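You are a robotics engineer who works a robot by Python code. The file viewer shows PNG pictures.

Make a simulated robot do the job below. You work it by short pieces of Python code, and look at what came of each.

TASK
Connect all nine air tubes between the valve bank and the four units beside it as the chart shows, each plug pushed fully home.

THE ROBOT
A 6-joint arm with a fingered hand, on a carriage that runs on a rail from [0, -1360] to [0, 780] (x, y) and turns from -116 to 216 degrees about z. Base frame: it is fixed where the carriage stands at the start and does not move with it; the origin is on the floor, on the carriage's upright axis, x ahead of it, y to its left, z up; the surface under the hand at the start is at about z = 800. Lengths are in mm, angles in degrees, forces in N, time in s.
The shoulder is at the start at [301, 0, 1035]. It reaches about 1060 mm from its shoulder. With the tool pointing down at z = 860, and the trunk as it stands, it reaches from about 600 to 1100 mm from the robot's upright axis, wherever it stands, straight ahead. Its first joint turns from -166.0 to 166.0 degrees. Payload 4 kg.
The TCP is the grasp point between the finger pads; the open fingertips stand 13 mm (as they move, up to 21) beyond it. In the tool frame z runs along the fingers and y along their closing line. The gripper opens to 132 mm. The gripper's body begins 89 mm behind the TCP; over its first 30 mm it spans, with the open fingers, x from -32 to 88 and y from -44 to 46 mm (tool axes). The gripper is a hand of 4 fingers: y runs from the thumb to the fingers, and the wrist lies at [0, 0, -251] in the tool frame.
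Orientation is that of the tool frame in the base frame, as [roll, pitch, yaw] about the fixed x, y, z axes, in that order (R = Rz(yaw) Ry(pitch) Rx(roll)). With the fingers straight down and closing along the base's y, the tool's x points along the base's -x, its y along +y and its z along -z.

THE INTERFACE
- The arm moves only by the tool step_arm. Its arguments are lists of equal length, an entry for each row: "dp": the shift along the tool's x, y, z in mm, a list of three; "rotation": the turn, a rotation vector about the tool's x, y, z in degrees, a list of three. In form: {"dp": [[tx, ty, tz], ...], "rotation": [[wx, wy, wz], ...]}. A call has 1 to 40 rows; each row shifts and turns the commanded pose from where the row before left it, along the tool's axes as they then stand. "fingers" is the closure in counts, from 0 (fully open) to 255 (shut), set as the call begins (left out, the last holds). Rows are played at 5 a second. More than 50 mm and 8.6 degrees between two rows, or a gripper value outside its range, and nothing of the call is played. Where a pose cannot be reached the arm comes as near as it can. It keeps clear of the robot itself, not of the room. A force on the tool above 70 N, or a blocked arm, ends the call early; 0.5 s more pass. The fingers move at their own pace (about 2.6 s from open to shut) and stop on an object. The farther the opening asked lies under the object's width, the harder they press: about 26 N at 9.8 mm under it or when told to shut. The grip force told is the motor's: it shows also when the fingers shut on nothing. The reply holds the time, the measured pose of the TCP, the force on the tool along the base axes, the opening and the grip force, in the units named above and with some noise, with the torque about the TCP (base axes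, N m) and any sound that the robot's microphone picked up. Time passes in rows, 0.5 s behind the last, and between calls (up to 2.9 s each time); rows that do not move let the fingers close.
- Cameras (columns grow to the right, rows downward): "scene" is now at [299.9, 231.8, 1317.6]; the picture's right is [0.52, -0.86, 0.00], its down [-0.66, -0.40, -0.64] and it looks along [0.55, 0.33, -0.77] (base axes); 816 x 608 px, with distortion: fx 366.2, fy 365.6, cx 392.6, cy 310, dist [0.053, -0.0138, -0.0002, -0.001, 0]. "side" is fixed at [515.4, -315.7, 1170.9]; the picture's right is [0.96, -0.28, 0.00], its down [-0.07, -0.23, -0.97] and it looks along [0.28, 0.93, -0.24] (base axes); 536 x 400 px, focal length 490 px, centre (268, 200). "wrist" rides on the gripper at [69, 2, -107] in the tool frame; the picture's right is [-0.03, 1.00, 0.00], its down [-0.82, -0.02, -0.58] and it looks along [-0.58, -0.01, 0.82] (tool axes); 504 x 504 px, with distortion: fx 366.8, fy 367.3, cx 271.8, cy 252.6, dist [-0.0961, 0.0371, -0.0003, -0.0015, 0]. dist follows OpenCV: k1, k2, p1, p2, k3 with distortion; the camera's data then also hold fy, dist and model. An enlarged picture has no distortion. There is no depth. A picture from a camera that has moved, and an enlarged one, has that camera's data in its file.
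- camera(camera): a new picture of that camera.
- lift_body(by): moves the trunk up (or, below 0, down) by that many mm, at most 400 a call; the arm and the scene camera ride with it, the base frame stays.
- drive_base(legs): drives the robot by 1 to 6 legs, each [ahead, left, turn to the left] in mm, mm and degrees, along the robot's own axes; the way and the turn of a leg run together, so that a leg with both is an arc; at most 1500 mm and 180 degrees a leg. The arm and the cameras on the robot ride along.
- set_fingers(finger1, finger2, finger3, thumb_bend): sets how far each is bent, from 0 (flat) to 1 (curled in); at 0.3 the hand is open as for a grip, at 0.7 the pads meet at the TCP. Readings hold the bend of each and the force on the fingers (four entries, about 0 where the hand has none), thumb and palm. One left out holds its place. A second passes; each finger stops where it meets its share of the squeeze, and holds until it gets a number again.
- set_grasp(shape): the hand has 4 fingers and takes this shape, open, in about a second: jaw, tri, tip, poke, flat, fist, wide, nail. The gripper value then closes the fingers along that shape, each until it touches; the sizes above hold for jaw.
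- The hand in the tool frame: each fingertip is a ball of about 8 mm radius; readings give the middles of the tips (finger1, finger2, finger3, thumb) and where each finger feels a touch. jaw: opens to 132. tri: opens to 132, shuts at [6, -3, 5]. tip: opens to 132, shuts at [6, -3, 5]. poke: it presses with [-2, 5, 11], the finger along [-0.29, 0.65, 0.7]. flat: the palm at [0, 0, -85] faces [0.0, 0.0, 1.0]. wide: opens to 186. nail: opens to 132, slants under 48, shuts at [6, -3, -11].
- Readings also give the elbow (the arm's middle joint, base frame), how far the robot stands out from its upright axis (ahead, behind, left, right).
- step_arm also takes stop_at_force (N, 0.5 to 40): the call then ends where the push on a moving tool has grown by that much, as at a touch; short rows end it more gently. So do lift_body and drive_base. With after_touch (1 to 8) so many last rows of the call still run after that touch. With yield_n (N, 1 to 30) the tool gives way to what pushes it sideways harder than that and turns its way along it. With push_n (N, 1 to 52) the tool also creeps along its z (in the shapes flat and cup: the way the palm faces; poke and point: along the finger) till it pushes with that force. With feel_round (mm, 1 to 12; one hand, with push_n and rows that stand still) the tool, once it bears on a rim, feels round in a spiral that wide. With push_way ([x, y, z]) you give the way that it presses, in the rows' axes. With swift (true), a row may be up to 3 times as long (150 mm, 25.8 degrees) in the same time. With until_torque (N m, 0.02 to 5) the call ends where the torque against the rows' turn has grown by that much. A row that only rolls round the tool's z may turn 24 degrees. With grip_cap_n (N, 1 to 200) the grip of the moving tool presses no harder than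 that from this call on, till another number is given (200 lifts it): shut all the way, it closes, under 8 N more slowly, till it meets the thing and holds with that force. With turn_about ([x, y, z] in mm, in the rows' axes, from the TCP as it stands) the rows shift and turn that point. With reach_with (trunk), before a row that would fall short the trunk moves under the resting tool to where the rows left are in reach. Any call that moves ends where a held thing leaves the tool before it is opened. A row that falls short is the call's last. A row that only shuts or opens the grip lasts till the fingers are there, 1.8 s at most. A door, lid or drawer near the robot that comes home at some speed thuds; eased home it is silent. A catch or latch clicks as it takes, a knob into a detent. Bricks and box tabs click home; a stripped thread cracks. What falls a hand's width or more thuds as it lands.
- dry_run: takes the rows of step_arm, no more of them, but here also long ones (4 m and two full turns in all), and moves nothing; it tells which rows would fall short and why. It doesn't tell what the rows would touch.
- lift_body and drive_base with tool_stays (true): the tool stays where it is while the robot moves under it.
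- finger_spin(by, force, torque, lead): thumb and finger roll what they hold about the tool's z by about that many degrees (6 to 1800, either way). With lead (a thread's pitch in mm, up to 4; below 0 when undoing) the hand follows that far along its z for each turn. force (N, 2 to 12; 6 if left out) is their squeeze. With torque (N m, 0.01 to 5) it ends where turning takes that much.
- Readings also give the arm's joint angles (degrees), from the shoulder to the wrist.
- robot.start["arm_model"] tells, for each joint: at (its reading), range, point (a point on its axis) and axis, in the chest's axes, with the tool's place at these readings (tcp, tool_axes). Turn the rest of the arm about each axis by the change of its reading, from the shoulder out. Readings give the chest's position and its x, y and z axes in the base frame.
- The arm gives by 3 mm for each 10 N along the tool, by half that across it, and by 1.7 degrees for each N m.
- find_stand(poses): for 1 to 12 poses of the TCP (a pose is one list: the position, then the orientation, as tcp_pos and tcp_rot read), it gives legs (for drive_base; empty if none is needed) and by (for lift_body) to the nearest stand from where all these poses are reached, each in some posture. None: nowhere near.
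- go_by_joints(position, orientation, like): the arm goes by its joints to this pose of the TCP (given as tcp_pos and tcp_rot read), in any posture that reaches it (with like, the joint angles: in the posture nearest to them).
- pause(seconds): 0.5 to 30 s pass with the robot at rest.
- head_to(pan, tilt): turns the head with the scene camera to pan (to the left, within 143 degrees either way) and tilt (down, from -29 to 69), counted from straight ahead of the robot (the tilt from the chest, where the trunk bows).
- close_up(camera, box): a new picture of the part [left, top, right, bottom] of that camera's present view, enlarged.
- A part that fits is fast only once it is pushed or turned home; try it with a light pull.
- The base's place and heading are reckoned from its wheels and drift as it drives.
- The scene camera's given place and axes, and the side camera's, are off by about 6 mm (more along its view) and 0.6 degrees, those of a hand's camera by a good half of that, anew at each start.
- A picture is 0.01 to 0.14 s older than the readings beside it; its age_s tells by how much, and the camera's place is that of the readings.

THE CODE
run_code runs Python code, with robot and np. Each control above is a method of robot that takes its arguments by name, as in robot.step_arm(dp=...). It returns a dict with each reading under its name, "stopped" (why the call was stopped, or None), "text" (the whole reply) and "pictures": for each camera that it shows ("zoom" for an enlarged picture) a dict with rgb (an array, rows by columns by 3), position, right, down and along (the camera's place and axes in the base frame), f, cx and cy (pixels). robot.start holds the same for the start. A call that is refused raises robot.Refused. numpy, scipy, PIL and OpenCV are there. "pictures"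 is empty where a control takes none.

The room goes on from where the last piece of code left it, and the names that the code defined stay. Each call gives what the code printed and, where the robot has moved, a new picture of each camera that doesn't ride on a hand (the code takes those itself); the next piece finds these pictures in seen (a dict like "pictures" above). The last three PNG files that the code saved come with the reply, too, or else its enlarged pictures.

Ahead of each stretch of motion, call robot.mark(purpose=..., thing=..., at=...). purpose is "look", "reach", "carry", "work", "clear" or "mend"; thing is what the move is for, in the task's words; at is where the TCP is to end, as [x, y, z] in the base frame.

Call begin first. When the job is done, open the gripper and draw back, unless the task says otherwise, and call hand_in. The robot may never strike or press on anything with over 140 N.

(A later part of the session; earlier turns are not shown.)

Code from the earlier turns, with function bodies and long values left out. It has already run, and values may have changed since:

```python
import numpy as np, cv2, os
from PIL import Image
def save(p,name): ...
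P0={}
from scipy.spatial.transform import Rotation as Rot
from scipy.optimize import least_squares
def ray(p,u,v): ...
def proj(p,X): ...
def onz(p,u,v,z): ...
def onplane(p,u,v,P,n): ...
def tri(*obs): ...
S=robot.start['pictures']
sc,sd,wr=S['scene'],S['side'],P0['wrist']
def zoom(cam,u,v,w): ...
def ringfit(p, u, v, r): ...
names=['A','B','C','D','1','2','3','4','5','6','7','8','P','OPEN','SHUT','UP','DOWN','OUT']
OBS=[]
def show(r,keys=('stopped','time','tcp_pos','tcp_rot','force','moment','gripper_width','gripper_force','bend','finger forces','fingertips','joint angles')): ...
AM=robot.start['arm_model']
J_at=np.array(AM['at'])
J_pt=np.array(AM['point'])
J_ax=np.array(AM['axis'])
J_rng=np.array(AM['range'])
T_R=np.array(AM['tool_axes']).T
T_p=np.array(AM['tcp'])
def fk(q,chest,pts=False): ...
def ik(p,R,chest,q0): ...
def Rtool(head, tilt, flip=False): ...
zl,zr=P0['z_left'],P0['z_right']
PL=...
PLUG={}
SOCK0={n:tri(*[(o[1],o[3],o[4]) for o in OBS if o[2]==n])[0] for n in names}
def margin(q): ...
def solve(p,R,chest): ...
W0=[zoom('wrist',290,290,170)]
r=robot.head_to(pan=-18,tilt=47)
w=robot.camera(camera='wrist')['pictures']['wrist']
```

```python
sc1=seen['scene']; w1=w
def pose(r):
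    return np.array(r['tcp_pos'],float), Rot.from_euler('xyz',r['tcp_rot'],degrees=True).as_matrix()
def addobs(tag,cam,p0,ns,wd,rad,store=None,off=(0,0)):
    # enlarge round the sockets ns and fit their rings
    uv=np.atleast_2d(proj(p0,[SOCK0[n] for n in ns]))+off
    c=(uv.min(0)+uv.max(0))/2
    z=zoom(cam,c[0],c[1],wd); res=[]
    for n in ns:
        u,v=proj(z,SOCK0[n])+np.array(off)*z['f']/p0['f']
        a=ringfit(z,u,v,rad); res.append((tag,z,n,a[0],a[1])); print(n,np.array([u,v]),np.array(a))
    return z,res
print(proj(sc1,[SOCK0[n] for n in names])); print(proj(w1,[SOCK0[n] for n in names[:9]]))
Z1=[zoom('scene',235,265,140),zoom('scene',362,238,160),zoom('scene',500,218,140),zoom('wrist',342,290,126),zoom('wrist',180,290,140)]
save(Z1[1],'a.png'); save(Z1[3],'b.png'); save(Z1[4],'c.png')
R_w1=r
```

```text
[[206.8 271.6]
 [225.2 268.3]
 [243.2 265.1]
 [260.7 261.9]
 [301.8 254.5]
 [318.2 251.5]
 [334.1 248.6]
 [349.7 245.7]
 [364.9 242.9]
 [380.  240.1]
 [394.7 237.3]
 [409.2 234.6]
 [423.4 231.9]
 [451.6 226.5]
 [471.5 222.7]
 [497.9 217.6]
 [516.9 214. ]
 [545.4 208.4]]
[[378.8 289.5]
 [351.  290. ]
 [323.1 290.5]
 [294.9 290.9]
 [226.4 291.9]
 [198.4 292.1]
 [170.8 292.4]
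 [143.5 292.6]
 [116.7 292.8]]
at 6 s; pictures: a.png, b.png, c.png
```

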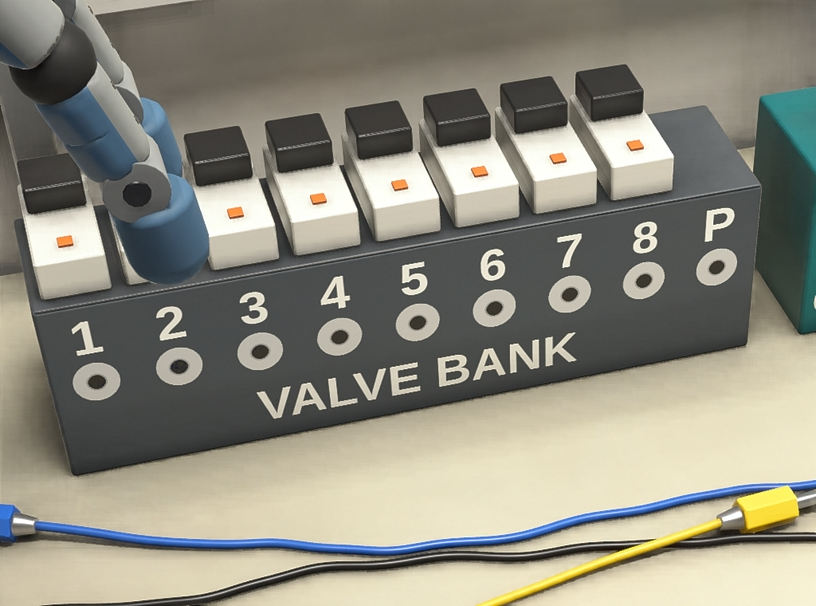

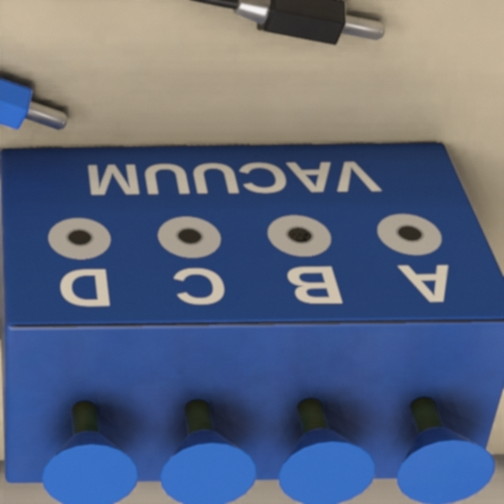

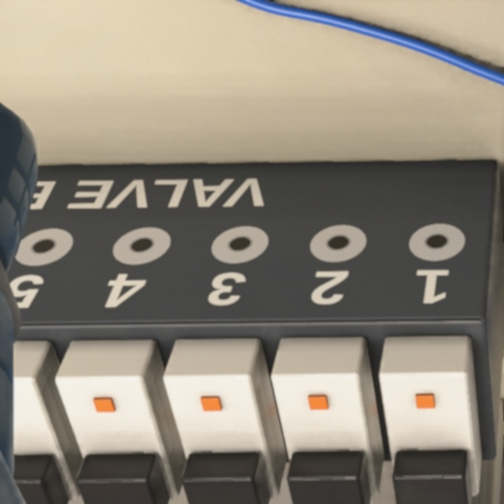

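```python
def fitrings(tag,z,guess,rad):
    out=[]
    for n,(u,v) in guess.items():
        a=ringfit(z,u,v,rad); out.append((tag,z,n,a[0],a[1])); print(tag,n,np.array([u,v]),np.array(a))
    return out
def gz(z,p0,uv):  # full-picture pixel -> enlarged picture
    o,d=ray(p0,*uv); return proj(z,o+d*500)
OBS+=fitrings('scene1',Z1[0],{n:gz(Z1[0],sc1,uv) for n,uv in zip('ABCD',[(204,271),(222,267),(240,264),(257,261)])},26)
OBS+=fitrings('scene1',Z1[1],dict(zip(names[4:13],[(97,381),(179,366),(260,352),(340,337),(417,323),(494,308),(569,294),(643,281),(716,267)])),22)
OBS+=fitrings('scene1',Z1[2],{n:gz(Z1[2],sc1,uv) for n,uv in zip(names[13:],[(451,226),(471,222),(498,217),(518,213),(547,208)])},20)
OBS+=fitrings('wrist',Z1[3],dict(zip('ABCD',[(410,234),(299,235),(190,236),(80,237)])),24)
OBS+=fitrings('wrist',Z1[4],dict(zip('1234',[(437,241),(338,242),(240,243),(142,244)])),20)
OBS+=fitrings('wrist0',W0[0],{n:gz(W0[0],wr,uv) for n,uv in zip(['OUT','DOWN','UP'],[(239,287),(303,286),(343,285)])},17)
cur={'r':R_w1}
def rows(p0,R0,pts):
    dp=[];ro=[]
    for p,R in pts:
        dp.append((R0.T@(p-p0)).tolist()); ro.append(np.degrees(Rot.from_matrix(R0.T@R).as_rotvec()).tolist()); p0,R0=p,R
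    return dp,ro
p0,R0=pose(R_w1)
robot.mark(purpose='reach',thing='blue air tube plug',at=[715,805,1000])
r=robot.step_arm(dp=[[0,0,7]]*10,rotation=[[0,0,0]]*10,fingers=185); show(r); cur['r']=r
w=robot.camera(camera='wrist')['pictures']['wrist']; save(w,'c.png')
save(zoom('scene',235,215,200),'a.png'); save(zoom('side',210,135,130),'b.png')
```

```text
scene1 A [227.6 339.1] [231.  336.7  44.1  63.5]
scene1 B [329.4 315.5] [336.  317.4  44.1  61.7]
scene1 C [431.7 297.6] [439.1 298.3  44.1  59.9]
scene1 D [528.8 279.7] [540.2 279.6  44.1  58.3]
scene1 1 [ 97 381] [ 96.1 381.   37.6  47.6]
scene1 2 [179 366] [178.8 365.8  37.4  46.7]
scene1 3 [260 352] [259.7 350.8  36.9  45.9]
scene1 4 [340 337] [339.2 336.2  36.6  45.3]
scene1 5 [417 323] [417.2 321.8  35.9  44.8]
scene1 6 [494 308] [493.9 307.6  35.3  44.5]
scene1 7 [569 294] [569.2 293.7  34.6  44.4]
scene1 8 [643 281] [643.3 280.   33.8  44.2]
scene1 P [716 267] [716.1 266.5  33.   44. ]
scene1 OPEN [126.1 346.7] [129.5 345.8  36.2  50.7]
scene1 SHUT [242.3 323.9] [246.5 324.3  35.   51.1]
scene1 UP [398.4 295.8] [400.8 295.8  33.   51. ]
scene1 DOWN [513.5 273.6] [511.4 275.3  31.8  51.3]
scene1 OUT [679.3 246.3] [676.4 244.9  29.9  51.5]
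wrist A [410 234] [409.  234.1  40.1  65.9]
wrist B [299 235] [298.9 235.4  40.9  64.6]
wrist C [190 236] [188.9 236.8  41.4  63.7]
wrist D [ 80 237] [ 79.  238.2  41.8  63. ]
wrist 1 [437 241] [436.6 241.9  36.7  56.1]
wrist 2 [338 242] [337.7 243.1  36.2  56.9]
wrist 3 [240 243] [239.5 244.3  35.5  57.9]
wrist 4 [142 244] [141.3 245.6  34.8  59.1]
wrist0 OUT [101.2 240.4] [100.8 240.1  30.9  47. ]
wrist0 DOWN [288.  237.5] [286.7 236.4  31.   47.1]
wrist0 UP [405.5 234.9] [408.  234.   30.6  47.6]
stopped : None
time : 8.4
tcp_pos : [715.0, 809.2, 999.2]
tcp_rot : [-180.0, 0.0, -179.5]
force : [0.6, 0.2, 0.2]
moment : [-0.01, -0.02, -0.01]
gripper_width : 35.8
gripper_force : 0.1
bend : [0.61, 0.61, 0.61, 0.59]
finger forces : [0.1, 0.1, 0.0, 0.1, 0.1, 0.0]
fingertips : [[17.4, 23.8, 3.9], [-18.0, 22.9, 3.4], [-17.6, -23.5, 4.7], [17.8, -25.5, 4.3]]
joint angles : [-27.2, 13.7, 0.0, 112.1, 0.0, 54.3, -62.8]
joints allow a turn about the tool's z of : [230.0, -110.0]
at 8 s; pictures: scene, side, c.png, a.png, b.png
```

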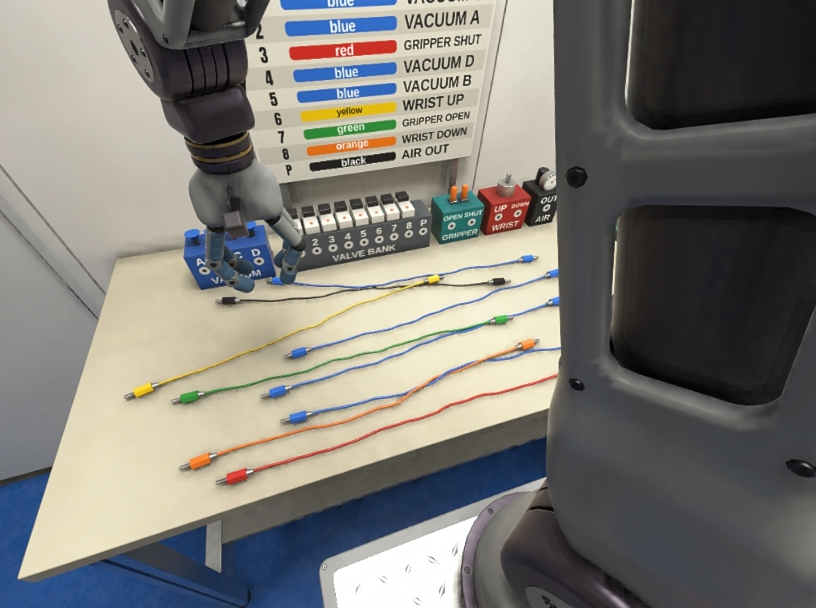

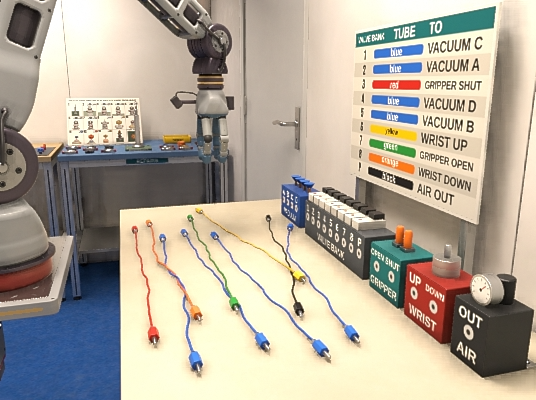

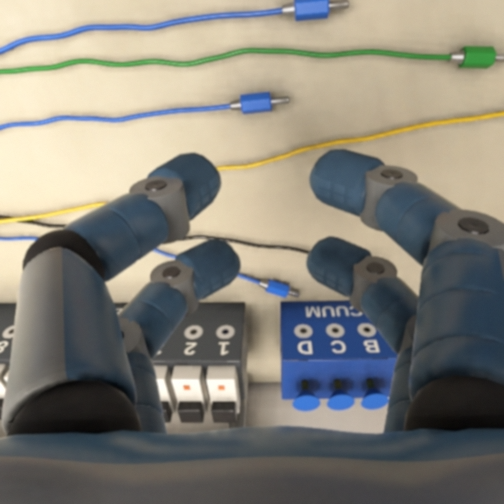

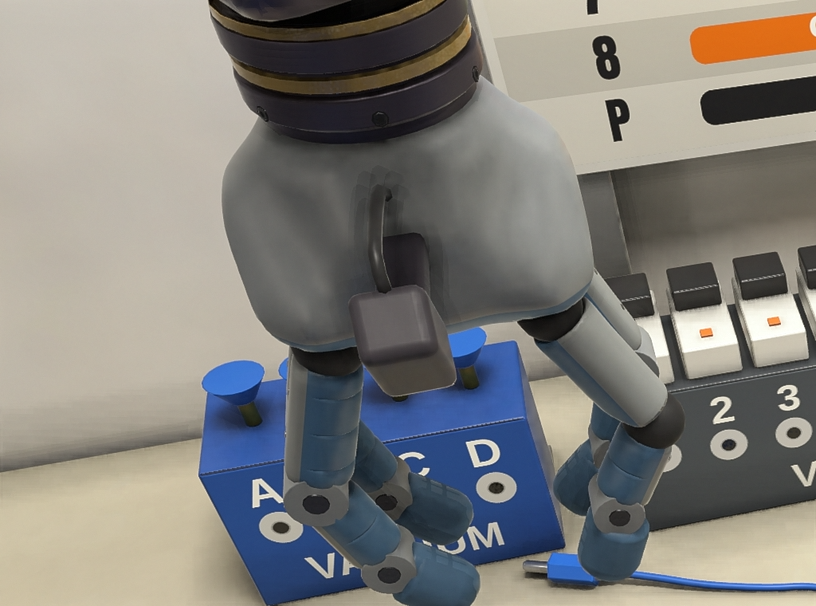

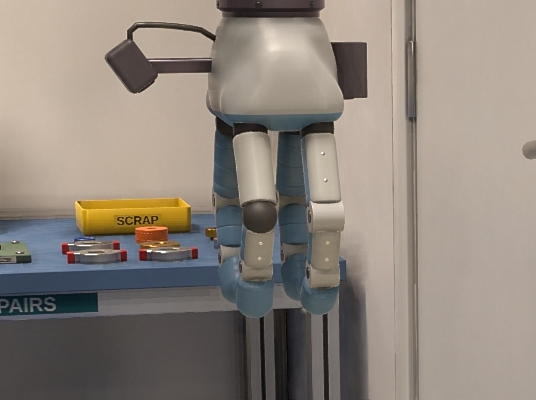

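```python
pt,Rt=pose(cur['r'])
def totool(p,pt,Rt):
    q=dict(p); q['position']=Rt.T@(np.array(p['position'])-pt)
    for k in ('right','down','along'): q[k]=Rt.T@np.array(p[k])
    return q
wt=totool(w,pt,Rt); print(wt['position'],wt['right']*100,wt['down']*100,wt['along']*100)
for n,uv,x in [('f1 dip',(392,174),28),('f1 pip',(478,226),29),('th dip',(156,185),28),('f2 dip',(375,268),-8),('f3 dip',(171,272),-8)]:
    print(n,onplane(wt,*uv,[x,0,0],np.array([1.,0,0])))
print(proj(wt,cur['r']['fingertips']))
w2=w; R_w2=cur['r']
za=zoom('wrist',370,215,230); zb=zoom('wrist',170,215,230); save(za,'a.png'); save(zb,'b.png')
zc=zoom('scene',255,268,110); save(zc,'c.png')
```

```text
[  69.1    0.9 -107.1] [ -2.4 100.    0.1] [-81.7  -1.9 -57.7] [-57.7  -1.5  81.7]
f1 dip [ 28.   33.4 -12. ]
f1 pip [ 29.   43.8 -42. ]
th dip [ 28.  -31.7 -16. ]
f2 dip [-8.  34.3 -8.2]
f3 dip [ -8.  -35.8  -8.3]
[[345.3 185.1]
 [334.9 270.8]
 [214.5 270.1]
 [196.3 186.6]]
at 8 s; pictures: a.png, b.png, c.png
```

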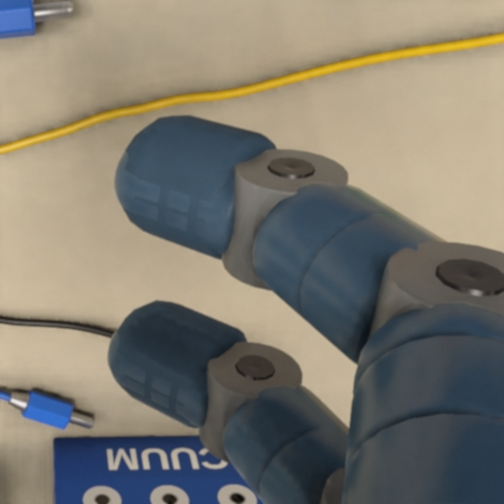

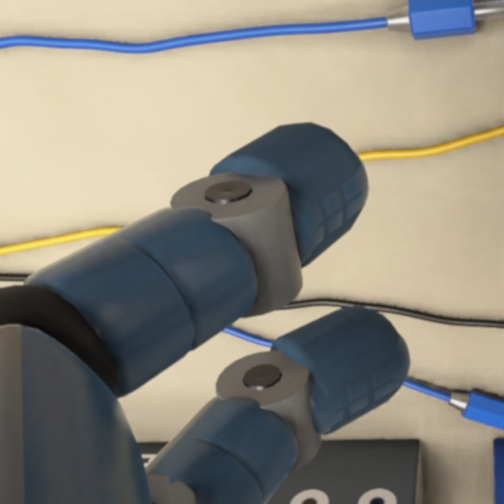

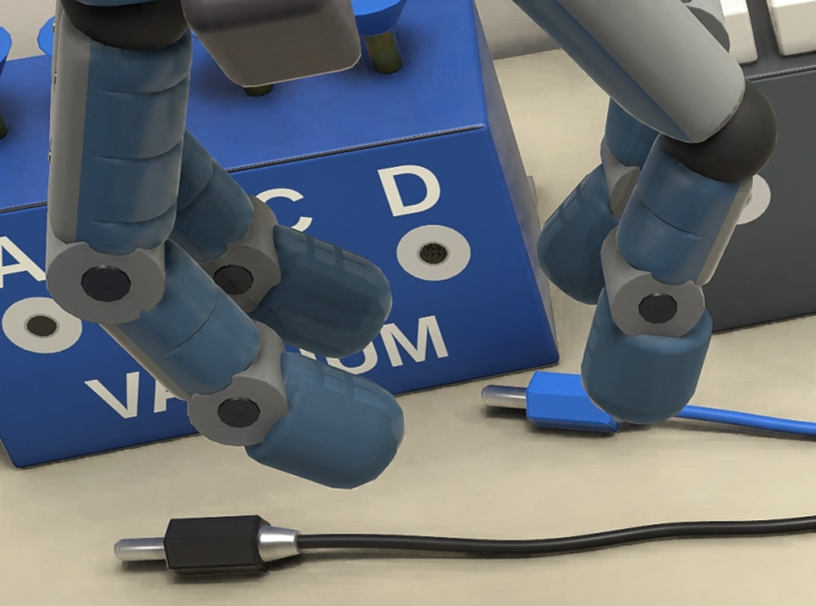

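```python
rr=robot.camera(camera='wrist'); print(rr.keys()); print(rr['text'])
za=zoom('wrist',335,332,100); zb=zoom('wrist',210,332,90)
OBS+=fitrings('wrist',za,{n:gz(za,w2,uv) for n,uv in zip('DCB',[(303,331),(334,330),(366,330)])},34)
OBS+=fitrings('wrist',zb,{n:gz(zb,w2,uv) for n,uv in zip('12',[(225,332),(194,332)])},36)
save(za,'a.png'); save(zb,'b.png')
def corr(p,e,drift=None):
    # e: camera-frame shift (mm) and turn (deg)
    q=dict(p); M=np.stack([p['right'],p['down'],p['along']],1).astype(float)
    U,_,Vt=np.linalg.svd(M); M=U@Vt
    pos=np.array(p['position'],float)+M@e[:3]; M=M@Rot.from_rotvec(np.radians(e[3:6])).as_matrix()
    if drift is not None:
        Rz=Rot.from_euler('z',drift[2],degrees=True).as_matrix(); c=np.array([0,590,0.])
        pos=Rz@(pos-c)+c+[drift[0],drift[1],0]; M=Rz@M
    q['position']=pos; q['right'],q['down'],q['along']=M.T
    return q
CAL={}
def unpack(x):
    C=dict(wrist=x[0:6],scene=x[6:12],side=x[12:18],drift=x[18:21],line=x[21:24],ys=x[24:42],sc0=x[42:45])
    C['sock']={n:np.array([C['line'][0]+np.tan(np.radians(C['line'][1]))*-(y-590),y,C['line'][2]]) for n,y in zip(names,C['ys'])}
    return C
def cc(tag,p,C=None):
    C=C or CAL
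    if tag=='wrist': return corr(p,C['wrist'])
    if tag=='wrist0': return corr(p,C['wrist'],C['drift'])
    if tag in('scene','scene1'): return corr(p,C['scene'])
    if tag=='scene0': return corr(p,C['scene']+np.r_[0,0,0,C['sc0']],C['drift'])
    if tag=='side': return corr(p,C['side'],C['drift'])
def ba(verbose=True):
    x0=np.r_[np.zeros(21),933,0,847,[SOCK0[n][1] for n in names],0,0,0]
    pics={}
    for o in OBS: pics.setdefault(id(o[1]),(o[0],o[1],[]))[2].append(o)
    def f(x):
        C=unpack(x); res=[]
        for tag,p,ol in pics.values():
            q=cc(tag,p,C); X=np.array([C['sock'][o[2]] for o in ol])
            e=(np.atleast_2d(proj(q,X))-np.array([o[3:5] for o in ol]))*(np.linalg.norm(X-q['position'],axis=1)/q['f'])[:,None]
            res+=list((e/0.25).ravel())
        res+=list(x[0:6]/[2.5,2.5,2.5,.25,.25,.25])+list(x[6:12]/[4,4,7,.4,.4,.4])+list(x[12:18]/[4,4,7,.4,.4,.4])+list(x[18:21]/[5,8,.6])+list(x[42:45]/.1)
        return np.array(res)
    s=least_squares(f,x0,loss='soft_l1'); CAL.update(unpack(s.x))
    cov=np.linalg.inv(s.jac.T@s.jac); sd_=np.sqrt(np.diag(cov))
    if verbose:
        with np.printoptions(precision=2):
            for k in ('wrist','scene','side','drift','line','ys'): print(k,CAL[k])
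            print('sd',sd_[:25]); print('dy',np.diff(CAL['ys'])); print('rms mm',np.sqrt(np.mean((s.fun[:-24]*.25)**2)))
ba()
```

```text
dict_keys(['stopped', 'text', 'taken', 'pictures'])
taken
wrist D [ 89.4 242.3] [ 90.6 242.7  68.1  90.4]
wrist C [243.2 238.3] [248.7 240.9  67.2  91.9]
wrist B [403.3 239.7] [406.9 239.   65.7  94.1]
wrist 1 [337.8 248.2] [339.5 247.9  74.3 100.3]
wrist 2 [166.2 249.2] [163.  250.   72.8 102.4]
wrist [ 1.67 -2.39 -7.98 -0.55 -0.14  0.05]
scene [-0.02  4.48 -8.01 -0.02  0.06 -0.17]
side [0.02 1.76 6.27 0.08 0.08 0.19]
drift [-1.28  4.67  0.08]
line [930.65  -0.02 848.61]
ys [939.59 905.89 872.25 838.61 756.56 722.69 689.01 655.29 621.59 587.9  554.2  520.48 486.78 418.51 368.83 301.4  251.74 175.35]
sd [1.88 2.75 4.04 0.36 0.15 0.15 2.32 3.27 4.02 0.15 0.15 0.13 3.01 3.77 3.37 0.12 0.2  0.36 1.77 3.77 0.12 4.39 0.18 4.32 2.44]
dy [-33.71 -33.64 -33.64 -82.05 -33.87 -33.69 -33.72 -33.69 -33.69 -33.7  -33.72 -33.7  -68.27 -49.68 -67.43 -49.66 -76.39]
rms mm 0.049602621250729756
at 8 s; pictures: a.png, b.png
```

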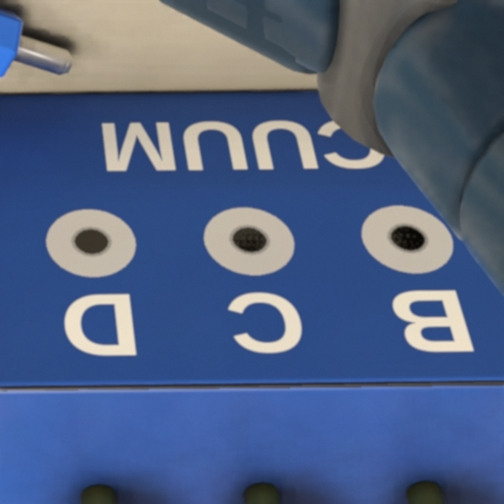

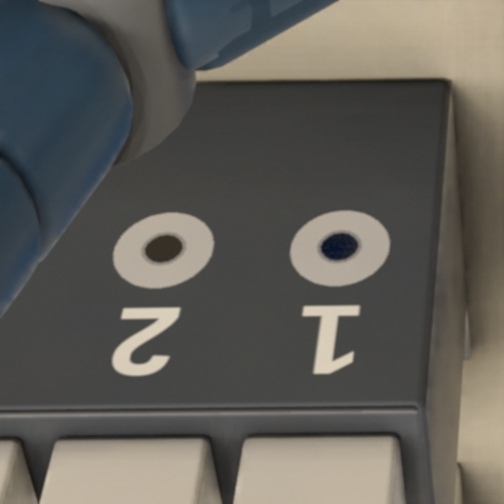

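```python
import time
def colfeat(im,col):
    im=np.asarray(im).astype(np.float32); R,G,B=im[...,0],im[...,1],im[...,2]; s=R+G+B+30
    return {'blue':(B-R)/s,'red':(R-G)/s,'orange':(R-B)/s,'yellow':((R+G)/2-B)/s,'green':(G-R)/s,'black':-im.max(2)/255}[col]
def colof(n): return 'blue' if n[0]=='b' and n[1].isdigit() else n[:-1]
def bodymask(p,X,col,uv=None):
    u,v=proj(p,X) if uv is None else uv
    s=p['f']/np.linalg.norm(np.array(X)-p['position'])   # px per mm
    F=cv2.GaussianBlur(colfeat(p['rgb'],col),(0,0),.7); H,W=F.shape
    yy,xx=np.mgrid[:H,:W]; d=np.hypot(xx-u,yy-v)/s
    fg=np.percentile(F[d<10],75); bg=np.median(F[(d>18)&(d<30)])
    th=bg+(fg-bg)*(.5 if col!='black' else .72)
    m=((F>th)&(d<30)).astype(np.uint8)
    k=max(3,int(s*6)|1)
    core=cv2.morphologyEx(m,cv2.MORPH_OPEN,cv2.getStructuringElement(cv2.MORPH_ELLIPSE,(k,k)))
    n,lab=cv2.connectedComponents(core)
    if n<2: return None
    j=min(range(1,n),key=lambda j:d[lab==j].min()); core=(lab==j).astype(np.uint8)
    k=max(3,int(s*2.5)|1)
    m=m&cv2.dilate(core,cv2.getStructuringElement(cv2.MORPH_ELLIPSE,(k,k)))
    c=max(cv2.findContours(m,cv2.RETR_EXTERNAL,cv2.CHAIN_APPROX_NONE)[0],key=len)
    return cv2.convexHull(c)[:,0].astype(float)
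DIRS=np.stack([np.cos(np.linspace(0,2*np.pi,48,endpoint=False)),np.sin(np.linspace(0,2*np.pi,48,endpoint=False))],1)
def hullcentre(h):
    sup=(h@DIRS.T).max(0); return 2*(DIRS*sup[:,None]).mean(0)
def plugzoom(cam,X,span=75):
    p=seenp(cam); u,v=proj(cc(cam,p),X); W={'scene':816,'side':536,'wrist':504}[cam]
    wd=max(span*p['f']/np.linalg.norm(np.array(X)-p['position']),W/7)
    return zoom(cam,u,v,wd)
def seenp(cam): return robot.camera(camera=cam)['pictures'][cam]
PT=[]; tiles=[]
def addplug(tag,z,n,X):
    q=cc(tag,z); u,v=proj(q,X); H,W=z['rgb'].shape[:2]
    if not(25<u<W-25 and 20<v<H-20): return
    h=bodymask(q,X,colof(n))
    if h is None: return
    c=hullcentre(h); PT.append((tag,z,n,c[0],c[1],h))
    im=np.ascontiguousarray(z['rgb']).astype(np.uint8).copy(); cv2.polylines(im,[h.astype(np.int32)],True,(255,0,255),1)
    R=int(28*q['f']/np.linalg.norm(X-q['position'])); t=cv2.getRectSubPix(im,(2*R,2*R),(float(c[0]),float(c[1]))); t=cv2.resize(t,(110,110))
    cv2.putText(t,tag[:6]+' '+n,(1,10),0,.33,(0,0,0),1); tiles.append(t)
def sheet(tiles,name,nc=10):
    tiles=list(tiles)
    while len(tiles)%nc: tiles.append(np.zeros_like(tiles[0]))
    Image.fromarray(np.vstack([np.hstack(tiles[i:i+nc]) for i in range(0,len(tiles),nc)])).save(name)
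PX={}
for n,(p,u,v,u2,v2) in PL.items():
    q=cc('scene0',p); a=onz(q,u,v,808); b=onz(q,u2,v2,808); PX[n]=b+(a-b)*21/47
    addplug('scene0',p,n,PX[n])
for n in ['yellowL','greenL','orangeL','redL','b4L','b3L','b2L','blackL','yellowR','blackR','b1R','greenR','orangeR']: addplug('scene',plugzoom('scene',PX[n]),n,PX[n])
for n in ['b2L','greenL','b1L']: addplug('wrist',plugzoom('wrist',PX[n]),n,PX[n])
for n in ['b2L','greenL','b1L','blackL']: addplug('wrist',w1,n,PX[n])
for n in ['b1R','b2R']: addplug('wrist0',wr,n,PX[n])
for n in ['b1R','b2R','b3R','b4R','redR','orangeR','greenR','yellowR','yellowL','redL']: addplug('side',plugzoom('side',PX[n]),n,PX[n])
sheet(tiles,'a.png')
```

```text
at 8 s; pictures: a.png
```

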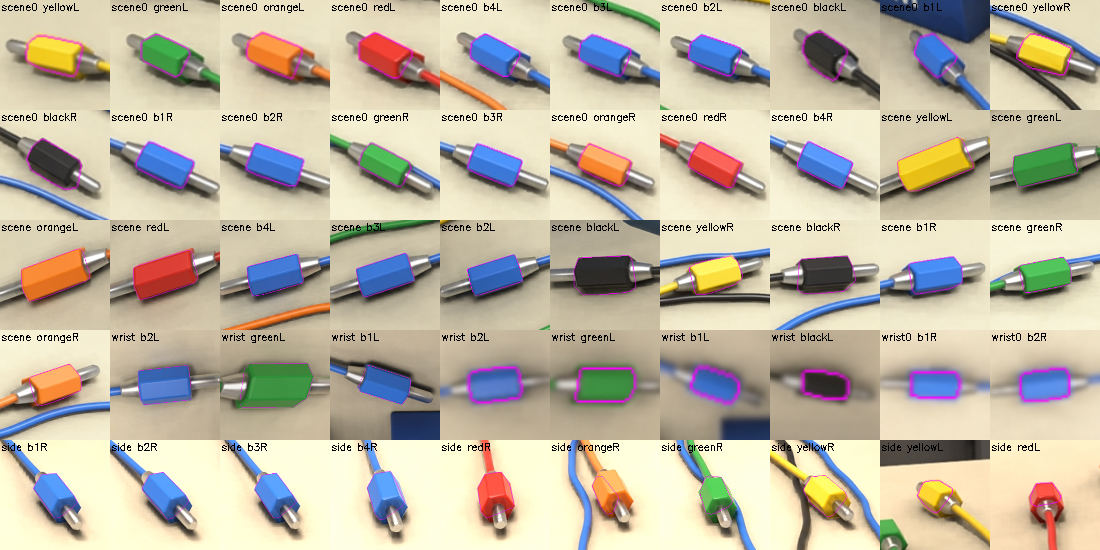

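```python
def bodymask(p,X,col,uv=None):
    u,v=proj(p,X) if uv is None else uv
    s=p['f']/np.linalg.norm(np.array(X)-p['position'])
    F=cv2.GaussianBlur(colfeat(p['rgb'],col),(0,0),.7); H,W=F.shape
    yy,xx=np.mgrid[:H,:W]; d=np.hypot(xx-u,yy-v)/s
    fg=np.percentile(F[d<10],75); bg=np.median(F[(d>18)&(d<30)])
    th=bg+(fg-bg)*(.55 if col!='black' else .84)
    m=((F>th)&(d<30)).astype(np.uint8)
    el=lambda mm:cv2.getStructuringElement(cv2.MORPH_ELLIPSE,(max(3,int(s*mm)|1),)*2)
    if col=='black': m=cv2.morphologyEx(m,cv2.MORPH_CLOSE,el(2))
    core=cv2.morphologyEx(m,cv2.MORPH_OPEN,el(6))
    n,lab=cv2.connectedComponents(core)
    if n<2: return None
    j=min(range(1,n),key=lambda j:d[lab==j].min()); core=(lab==j).astype(np.uint8)
    m=m&cv2.dilate(core,el(7 if col!='black' else 3))
    c=max(cv2.findContours(m,cv2.RETR_EXTERNAL,cv2.CHAIN_APPROX_NONE)[0],key=len)
    return cv2.convexHull(c)[:,0].astype(float)
old=PT; PT=[]; tiles=[]
for tag,z,n,*_ in old: addplug(tag,z,n,PX[n])
PT=[o for o in PT if not(o[0]=='side' and o[2][-1]=='L') and not(o[0]=='wrist' and o[2]=='greenL' and 'dist' not in o[1])]
pn=list(PX)
def ba(verbose=True):
    x0=np.r_[np.zeros(21),933,0,847,[SOCK0[n][1] for n in names],0,0,0,808,np.array([PX[n][:2] for n in pn]).ravel()]
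    pics={}
    for o in OBS+PT: pics.setdefault(id(o[1]),(o[0],o[1],[]))[2].append(o)
    def up(x):
        C=unpack(x); C['zp']=x[45]; C['plug']={n:np.r_[x[46+2*i:48+2*i],x[45]] for i,n in enumerate(pn)}; return C
    def f(x):
        C=up(x); res=[]; A={**C['sock'],**C['plug']}
        for tag,p,ol in pics.values():
            q=cc(tag,p,C); X=np.array([A[o[2]] for o in ol]); sg=np.array([.25 if o[2] in names else .6 for o in ol])
            e=(np.atleast_2d(proj(q,X))-np.array([o[3:5] for o in ol]))*(np.linalg.norm(X-q['position'],axis=1)/q['f']/sg)[:,None]
            res+=list(e.ravel())
        res+=list(x[0:6]/[3,3,4,.3,.3,.3])+list(x[6:12]/[4,4,7,.4,.4,.4])+list(x[12:18]/[4,4,7,.4,.4,.4])+list(x[18:21]/[5,8,.6])+list(x[42:45]/.1)
        return np.array(res)
    s=least_squares(f,x0,loss='soft_l1'); CAL.update(up(s.x))
    cov=np.linalg.inv(s.jac.T@s.jac); sd_=np.sqrt(np.diag(cov))
    if verbose:
        with np.printoptions(precision=2):
            for k in ('wrist','scene','side','drift','line','ys','zp'): print(k,CAL[k])
            print('sd',sd_[:25]); print('rms',np.sqrt(np.mean((s.fun[:-24])**2)),'max',np.abs(s.fun[:-24]).max())
ba()
def hexpts(c,a,roll=0,L=24,r=8,ch=.5):
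    a=a/np.linalg.norm(a); s=np.cross([0,0,1.],a); s/=np.linalg.norm(s); u=np.cross(a,s)
    an=np.radians(np.arange(6)*60+roll); ring=np.outer(np.cos(an),s)+np.outer(np.sin(an),u)
    return np.vstack([c+a*l+ring*rr for l,rr in((L/2-ch,r),(-L/2+ch,r),(L/2,r-ch),(-L/2,r-ch))])
def hd(h,p=0): h,p=np.radians([h,p]); return np.array([np.cos(h)*np.cos(p),np.sin(h)*np.cos(p),np.sin(p)])
def fitplug(views,X,head,z=None,free=False,L=24,r=8):
    z=CAL['zp'] if z is None else z
    def f(x):
        res=[]
        for q,h in views:
            c=np.array([x[0],x[1],z]); P=hexpts(c,hd(x[2]),0,*(x[3:5] if free else (L,r)))
            res+=list(((proj(q,P)@DIRS.T).max(0)-(h@DIRS.T).max(0)-.5)*np.linalg.norm(c-q['position'])/q['f'])
        return np.array(res)
    s=least_squares(f,[X[0],X[1],head]+([24,8] if free else []),loss='soft_l1',f_scale=.3)
    return s.x,np.sqrt(np.mean(s.fun**2))
for n in pn:
    V=[(cc(o[0],o[1]),o[5]) for o in PT if o[2]==n and 'dist' not in o[1]]
    x,e=fitplug(V,CAL['plug'][n],PLUG[n][1],free=True); print(n,CAL['plug'][n],x,round(e,2),len(V))
    PLUG[n]=(np.r_[x[:2],CAL['zp']],x[2])
sheet(tiles,'a.png')
```

```text
wrist [  1.15  -1.43 -10.14  -0.56  -0.1    0.03]
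scene [ 0.55  3.71 -9.26  0.03  0.02 -0.16]
side [-1.09  1.    5.98  0.13  0.11  0.  ]
drift [-1.04  5.75  0.06]
line [930.11  -0.02 851.14]
ys [939.3  905.62 872.01 838.4  756.41 722.57 688.93 655.25 621.61 587.96 554.3  520.62 486.97 418.79 369.18 301.85 252.25 175.95]
zp 811.2859817675379
sd [1.61 2.21 3.29 0.24 0.14 0.15 1.14 2.39 3.02 0.09 0.13 0.13 2.24 3.29 2.48 0.04 0.18 0.1  1.8  2.89 0.1  3.44 0.18 3.61 2.25]
rms 0.38605837799046255 max 3.2421612513123788
yellowL [ 709.6 1033.9  811.3] [ 709.6 1033.7  101.2   22.9    7.5] 0.79 2
greenL [675.2 966.6 811.3] [675.  966.5  88.4  22.4   7. ] 1.07 2
orangeL [565.9 946.3 811.3] [566.1 946.   93.   23.4   7. ] 1.15 2
redL [529.5 900.  811.3] [529.6 899.7  87.3  23.1   7.1] 1.12 2
b4L [589.7 812.5 811.3] [589.8 812.3  86.5  23.    7.2] 0.79 2
b3L [643.3 837.7 811.3] [643.3 837.5  94.8  23.1   7.2] 0.72 2
b2L [709.7 796.3 811.3] [710.  796.2  95.   23.2   7.3] 0.59 3
blackL [875.  908.2 811.3] [874.8 907.9  69.2  22.9   7.3] 1.31 2
b1L [905.  812.  811.3] [905.3 811.9  65.8  22.7   7.3] 1.01 2
yellowR [816.6 505.2 811.3] [816.6 505.2 -85.8  23.3   7.6] 0.51 3
blackR [768.5 378.8 811.3] [ 768.5  379.  -101.1   22.6    8.3] 0.71 2
b1R [816.8 283.  811.3] [816.9 283.  -94.5  22.9   7.4] 0.44 3
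b2R [757.6 257.3 811.3] [757.7 257.5 -84.9  23.    7.5] 0.38 2
greenR [674.  426.2 811.3] [674.2 426.1 -93.5  22.5   7.5] 1.03 3
b3R [685.8 298.8 811.3] [685.8 298.8 -86.1  23.    7.5] 0.4 2
orangeR [606.7 410.5 811.3] [606.9 410.6 -85.7  23.5   5.8] 0.75 3
redR [539.4 359.8 811.3] [539.5 359.7 -90.   22.7   7.6] 0.56 2
b4R [588.2 274.5 811.3] [588.2 274.5 -89.   23.3   7.5] 0.49 2
at 8 s; pictures: a.png
```

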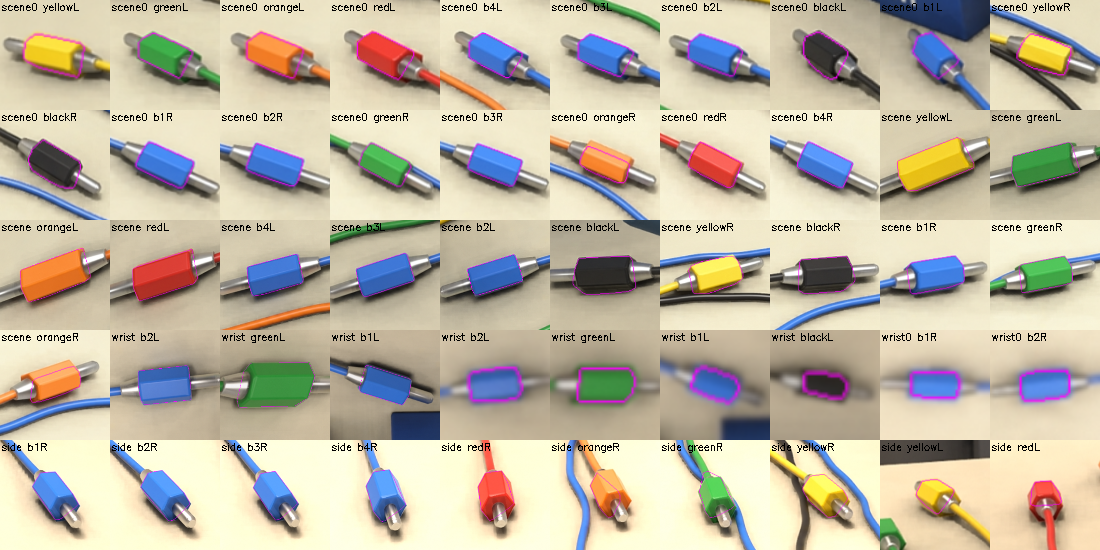

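```python
from scipy.spatial.transform import Slerp
for p_,r_ in ((S['wrist'],robot.start),(w1,R_w1),(w2,R_w2)):
    t=totool(p_,*pose(r_)); print(np.round(t['position'],2),t['along']*100,t['right']*100)
CHEST=np.array(R_w1['chest position'])
PIN=np.array([-18.,0,4.5])     # middle between the front pair of fingertips, tool frame
def Rg(head,roll=0,tilt=0):
    # roll>0 leans the hand to the left of the plug's heading
    return Rot.from_rotvec(-hd(head)*np.radians(roll)).as_matrix()@Rtool(head,tilt)
def tcp_for(P,R): return np.array(P,float)-R@PIN
def path(p0,R0,way,v=36.,wv=7.,blend=40.,nmin=2,ease=True):
    P=[np.array(p0,float)]+[np.array(w[0],float) for w in way]; Rs=[R0]+[w[1] for w in way]
    L=[max(np.linalg.norm(P[i+1]-P[i]),np.degrees(Rot.from_matrix(Rs[i].T@Rs[i+1]).magnitude())*v/wv,1e-3) for i in range(len(P)-1)]
    s=np.r_[0,np.cumsum(L)]; sl=Slerp(s,Rot.from_matrix(np.array(Rs))); P=np.array(P)
    def at(u):
        h=min(blend,u,s[-1]-u); uu=np.clip(u+np.linspace(-h,h,15),0,s[-1])
        return np.array([np.interp(uu,s,P[:,k]).mean() for k in range(3)]),sl(uu).mean().as_matrix()
    n=max(nmin,int(np.ceil(s[-1]/v))+(2 if ease and s[-1]>v else 0))
    wgt=np.ones(n)
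    if ease and n>=4: wgt[0]=wgt[-1]=.3; wgt[1]=wgt[-2]=.75
    u=np.cumsum(wgt)/wgt.sum()*s[-1]
    return [at(min(x,s[-1])) for x in u]
def move(way,v=36.,wv=7.,blend=40.,nmin=2,hold=0,start=None,ease=True,dry=False,**kw):
    p0,R0=start or pose(cur['r'])
    pts=path(p0,R0,way,v,wv,blend,nmin,ease); dp,ro=rows(p0,R0,pts)
    dp+=[[0,0,0]]*hold; ro+=[[0,0,0]]*hold
    if dry: return robot.dry_run(dp=dp,rotation=ro)
    r=robot.step_arm(dp=dp,rotation=ro,**kw); cur['r']=r; cur['aim']=pts[-1]
    return r
def brief(r):
    p,R=pose(r)
    print('t',r['time'],'stop',r['stopped'],'tcp',r['tcp_pos'],r['tcp_rot'],'F',r['force'],'M',r['moment'],'w',r['gripper_width'],r['gripper_force'])
    print('  ff',r['finger forces'],'tips',r['fingertips'],'q',r['joint angles'])
    for k in r:
        if k not in robot.start and 'joints allow' not in k: print('  ',k,':',r[k])
def cnt(mm): return int(round(255*(1-mm/131.)))
X,h=PLUG['b1R']; R=Rg(h); G=X-4*hd(h)
aim=tcp_for(G+[0,0,62],R)
print(move([(aim+[-15,110,45],Rg(h+12)),(aim,R)],dry=True)['text'])
robot.mark(purpose='reach',thing='right plug of the first blue tube',at=aim.tolist())
r=move([(aim+[-15,110,45],Rg(h+12)),(aim,R)],fingers=cnt(30),hold=1); brief(r); print(aim)
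w=seenp('wrist'); save(w,'a.png'); z=plugzoom('wrist',X,70); save(z,'b.png')
print(np.round(totool(w,*pose(r))['position'],2))
```

```text
[  67.6    1.9 -106.9] [-57.7  -1.5  81.6] [ -2.6 100.   -0.1]
[  69.2    1.2 -106.4] [-57.8  -1.3  81.6] [ -2.4 100.   -0.2]
[  69.1    0.9 -107.1] [-57.7  -1.5  81.7] [ -2.4 100.    0.1]
every row is in reach
fingertips at the last pose, as now bent (base frame): [[844.0, 319.0, 873.0], [841.0, 284.0, 873.0], [795.0, 287.0, 873.0], [795.0, 323.0, 872.0]]
t 12.4 stop None tcp [820.0, 304.2, 876.9] [-179.8, -0.3, 85.6] F [0.2, -0.4, 0.0] M [0.02, 0.01, 0.01] w 28.9 0.1
  ff [0.1, 0.0, 0.0, 0.1, 0.1, 0.1] tips [[17.7, 23.2, 5.2], [-17.8, 22.7, 4.3], [-18.5, -22.8, 4.7], [17.7, -22.5, 6.2]] q [29.5, 37.0, 0.0, 94.9, 0.2, 48.4, -24.8]
[818.6 305.  877.8]
[  69.7    0.7 -107.2]
at 12 s; pictures: scene, side, a.png, b.png
```

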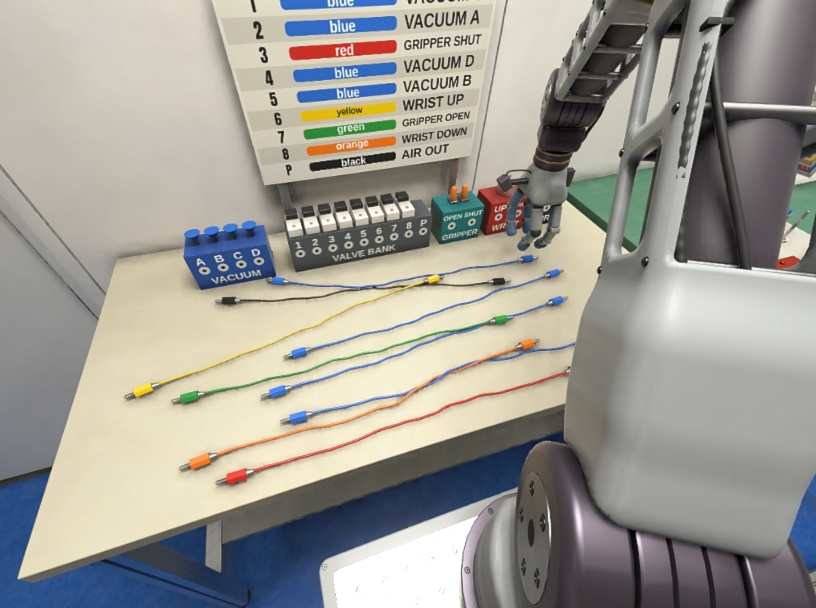

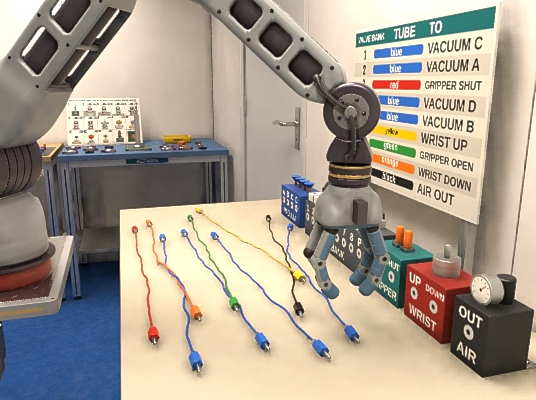

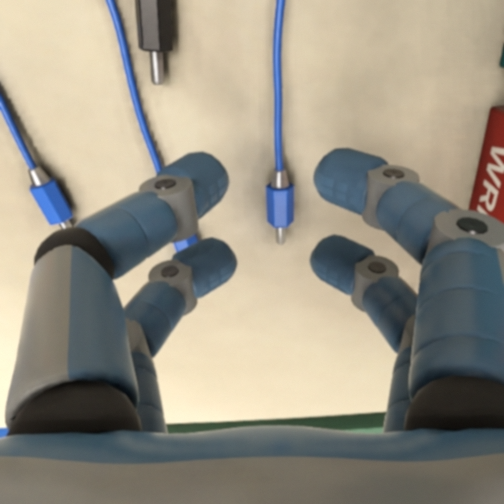

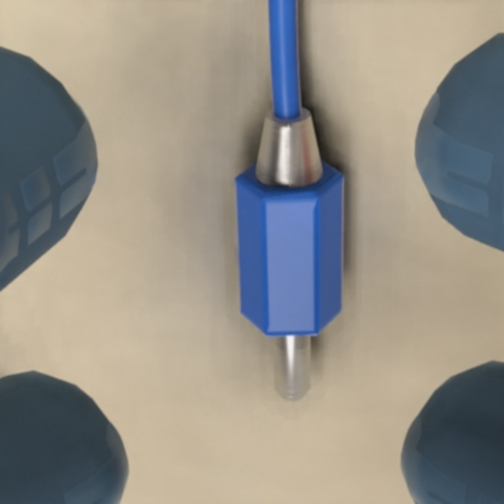

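```python
w3=w; R_w3=r; z3=z
FE=[]
def fingeredges(w,r,which=range(4)):
    pt,Rt=pose(r); wt=totool(w,pt,Rt); q=cc('wrist',wt)
    im=np.asarray(w['rgb']).astype(np.float32); k=4
    F=cv2.resize(im[...,0],None,fx=k,fy=k,interpolation=cv2.INTER_CUBIC)
    out=[]
    for i in which:
        tip=np.array(r['fingertips'][i]); sg=-np.sign(tip[1]); u,v=proj(q,tip+[0,8*sg,0])
        x0,x1,y0,y1=[int(a*k) for a in (u-7,u+7,v-22,v+16)]
        sub=F[y0:y1,x0:x1]; th=(np.percentile(sub,5)+np.percentile(sub,90))/2
        m=(sub<th).astype(np.uint8); n,lab=cv2.connectedComponents(m)
        j=max(range(1,n),key=lambda j:(lab==j).sum()); yy,xx=np.nonzero(lab==j)
        e=xx.max() if sg>0 else xx.min(); vv=yy[np.abs(xx-e)<=2].mean()
        ue=(x0+e+(1 if sg>0 else 0))/k-.5; ve=(y0+vv+.5)/k-.5
        print(i,tip,np.array([u,v]),np.array([ue,ve])); out.append((wt,tip,sg,ue,ve))
    return out
FE+=fingeredges(S['wrist'],robot.start,[0,1]); FE+=fingeredges(w1,R_w1,[0,1,2]); FE+=fingeredges(w2,R_w2,[0,3]); FE+=fingeredges(w3,R_w3)
tiles=[]; addplug('wrist',z3,'b1R',PLUG['b1R'][0]); 
def ba(verbose=True,zt=None):
    x0=np.r_[np.zeros(21),933,0,847,[SOCK0[n][1] for n in names],0,0,0,808,np.array([PX[n][:2] for n in pn]).ravel(),8]
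    pics={}
    for o in OBS+PT: pics.setdefault(id(o[1]),(o[0],o[1],[]))[2].append(o)
    def up(x):
        C=unpack(x); C['zp']=x[45]; C['plug']={n:np.r_[x[46+2*i:48+2*i],x[45]] for i,n in enumerate(pn)}; C['rf']=x[-1]; return C
    def f(x):
        C=up(x); res=[]; A={**C['sock'],**C['plug']}
        for tag,p,ol in pics.values():
            q=cc(tag,p,C); X=np.array([A[o[2]] for o in ol]); sg=np.array([.4 if o[2] in names else .8 for o in ol])
            e=(np.atleast_2d(proj(q,X))-np.array([o[3:5] for o in ol]))*(np.linalg.norm(X-q['position'],axis=1)/q['f']/sg)[:,None]
            res+=list(e.ravel())
        for wt,tip,sg,u,v in FE:
            q=cc('wrist',wt,C); o,d=ray(q,u,v); n=np.cross(d,ray(q,u,v+1)[1]); n/=np.linalg.norm(n); n*=np.sign(n[1])*sg
            res.append(((o-tip)@n-C['rf'])/.4)
        if zt is not None: res.append((x[45]-zt)/.5)
        res+=list(x[0:6]/[3,3,4,.3,.3,.3])+list(x[6:12]/[4,4,7,.4,.4,.4])+list(x[12:18]/[4,4,7,.4,.4,.4])+list(x[18:21]/[5,8,.6])+list(x[42:45]/.1)
        return np.array(res)
    s=least_squares(f,x0,loss='soft_l1'); CAL.update(up(s.x))
    cov=np.linalg.inv(s.jac.T@s.jac); sd_=np.sqrt(np.diag(cov))
    if verbose:
        with np.printoptions(precision=2):
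            for k in ('wrist','scene','side','drift','line','ys','zp','rf'): print(k,CAL[k])
            print('sd',sd_[:25]); print('rms',np.sqrt(np.mean((s.fun[:-24])**2)),'fe',s.fun[-24-len(FE)-(zt is not None):-24])
ba()
print(fitplug([(cc('wrist',z3),PT[-1][5])],*PLUG['b1R'],free=True),CAL['plug']['b1R'])
def draw(p,pts=(),hulls=(),name='b.png'):
    im=np.ascontiguousarray(p['rgb']).astype(np.uint8).copy()
    for h in hulls: cv2.polylines(im,[np.round(h).astype(np.int32)],True,(255,0,255),1)
    for u,v in pts: cv2.drawMarker(im,(int(round(u)),int(round(v))),(255,0,0),cv2.MARKER_CROSS,9,1)
    if name: Image.fromarray(im).save(name)
    return im
draw(z3,hulls=[PT[-1][5]]);
```

```text
0 [18.3 74.   4.6] [450.7 181.7] [443.  192.8]
1 [-17.9  74.3   5.2] [429.3 261.1] [421.8 267.4]
0 [18.3 74.   4.6] [451.4 186.4] [450.  178.2]
1 [-17.9  74.3   5.2] [429.6 264.8] [428.5 257.9]
2 [-18.2 -74.1   4.1] [114.2 273.4] [120.5 275.2]
0 [17.4 23.8  3.9] [314.8 190.9] [309.2 179.3]
3 [ 17.8 -25.5   4.3] [221.6 191.5] [220.5 181.8]
0 [17.7 23.2  5.2] [312.3 189.4] [313.  177.8]
1 [-17.8  22.7   4.3] [307.8 268.6] [309.2 259.9]
2 [-18.5 -22.8   4.7] [236.8 270.6] [236.8 262.6]
3 [ 17.7 -22.5   6.2] [230.2 189.9] [228.5 180.7]
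wrist [  1.18   2.54 -11.85  -0.77  -0.09   0.05]
scene [  0.72  -0.33 -12.17   0.1   -0.01  -0.15]
side [ 1.42 -2.4   3.06  0.16  0.18 -0.05]
drift [-1.27  1.29  0.12]
line [935.43  -0.02 853.89]
ys [940.12 906.25 872.43 838.6  756.08 722.03 688.21 654.32 620.48 586.62 552.77 518.89 485.03 416.45 366.55 298.83 248.94 172.2 ]
zp 813.5288234554854
rf 7.648985803049025
sd [0.46 1.93 1.94 0.2  0.15 0.11 1.26 1.94 1.98 0.09 0.1  0.09 1.45 2.45 1.94 0.05 0.12 0.11 1.05 1.6  0.1  1.39 0.12 2.52 1.03]
rms 0.6761098841170308 fe [ 3.63  5.24 -1.96 -1.33  4.02  5.11 -0.74 -0.51 -1.22  0.4  -1.15]
(array([822.2, 279.8, -94.5,  22.7,   7.8]), np.float64(0.23891944522153846)) [821.7 279.9 813.5]
at 12 s; pictures: b.png
```

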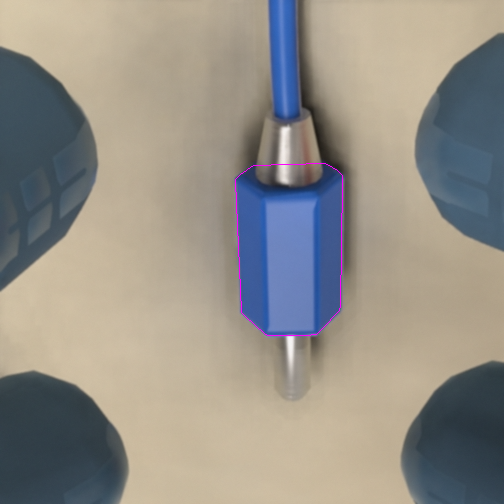

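```python
FE=[FE[i] for i in (2,3,6,7,8,9,10)]
ba()
x,e=fitplug([(cc('wrist',z3),PT[-1][5])],*PLUG['b1R'],L=23,r=7.8); print(x,e)
X=np.r_[x[:2],CAL['zp']]; h=x[2]; R=Rg(h); G=X-4*hd(h)
aim=tcp_for([G[0],G[1],823],R)
robot.mark(purpose='reach',thing='right plug of the first blue tube',at=(aim-[0,0,12]).tolist())
r=move([(aim,R)],v=16,hold=1); brief(r); print(aim)
w4=seenp('wrist'); R_w4=r; z4=plugzoom('wrist',X,70); save(z4,'b.png')
addplug('wrist',z4,'b1R',X); ba()
print(fitplug([(cc('wrist',z4),PT[-1][5])],X,h,free=True),CAL['plug']['b1R'])
save(plugzoom('side',X+[0,0,10],110),'a.png'); save(plugzoom('scene',X+[0,0,10],110),'c.png')
```

```text
wrist [ 1.04  1.25 -9.91 -0.76 -0.03  0.01]
scene [  0.7    1.02 -10.55   0.08  -0.02  -0.18]
side [ 1.69 -0.39  3.57  0.14  0.15 -0.04]
drift [-0.95  1.24  0.12]
line [935.54   0.01 851.5 ]
ys [940.44 906.56 872.73 838.89 756.38 722.32 688.51 654.62 620.76 586.9  553.04 519.15 485.29 416.7  366.79 299.06 249.16 172.41]
zp 811.2322045634095
rf 7.660560947575054
sd [0.42 1.61 1.22 0.2  0.15 0.11 1.25 1.65 1.5  0.09 0.1  0.09 1.43 1.86 1.88 0.05 0.12 0.11 1.02 1.55 0.1  1.3  0.12 1.79 0.99]
rms 0.304805508245903 fe [ 0.18  0.47 -0.16  0.08 -0.79  0.85 -0.67]
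[822.3 279.9 -94.5] 0.2810943367606218
t 14.1 stop None tcp [822.6, 301.4, 828.6] [179.8, 0.4, 85.8] F [0.9, -0.2, -0.2] M [-0.03, 0.0, 0.0] w 28.9 0.1
  ff [0.1, 0.0, 0.1, 0.0, 0.0, 0.1] tips [[17.7, 23.2, 5.2], [-17.8, 22.7, 4.3], [-18.5, -22.8, 4.7], [17.7, -22.5, 6.2]] q [29.4, 41.2, 0.0, 95.8, -0.4, 42.7, -24.3]
[824.  301.8 827.5]
wrist [ 1.    1.68 -9.8  -0.76 -0.01  0.01]
scene [  0.72   0.8  -10.62   0.09  -0.03  -0.18]
side [ 2.09 -0.43  3.33  0.15  0.15 -0.05]
drift [-0.88  0.69  0.12]
line [936.27   0.02 851.43]
ys [940.66 906.75 872.89 839.03 756.44 722.36 688.53 654.62 620.72 586.83 552.94 519.03 485.14 416.5  366.55 298.77 248.83 172.02]
zp 811.0884668289677
rf 7.679183643345336
sd [0.42 1.59 1.23 0.19 0.15 0.11 1.25 1.64 1.49 0.09 0.1  0.09 1.42 1.87 1.87 0.05 0.12 0.11 1.02 1.51 0.1  1.23 0.12 1.81 0.99]
rms 0.33043285635655445 fe [ 0.22  0.49 -0.16  0.05 -0.83  0.86 -0.68]
(array([824.1, 279.8, -94.3,  22.2,   7.9]), np.float64(0.35958944903677337)) [822.6 279.7 811.1]
at 14 s; pictures: scene, side, b.png, a.png, c.png
```

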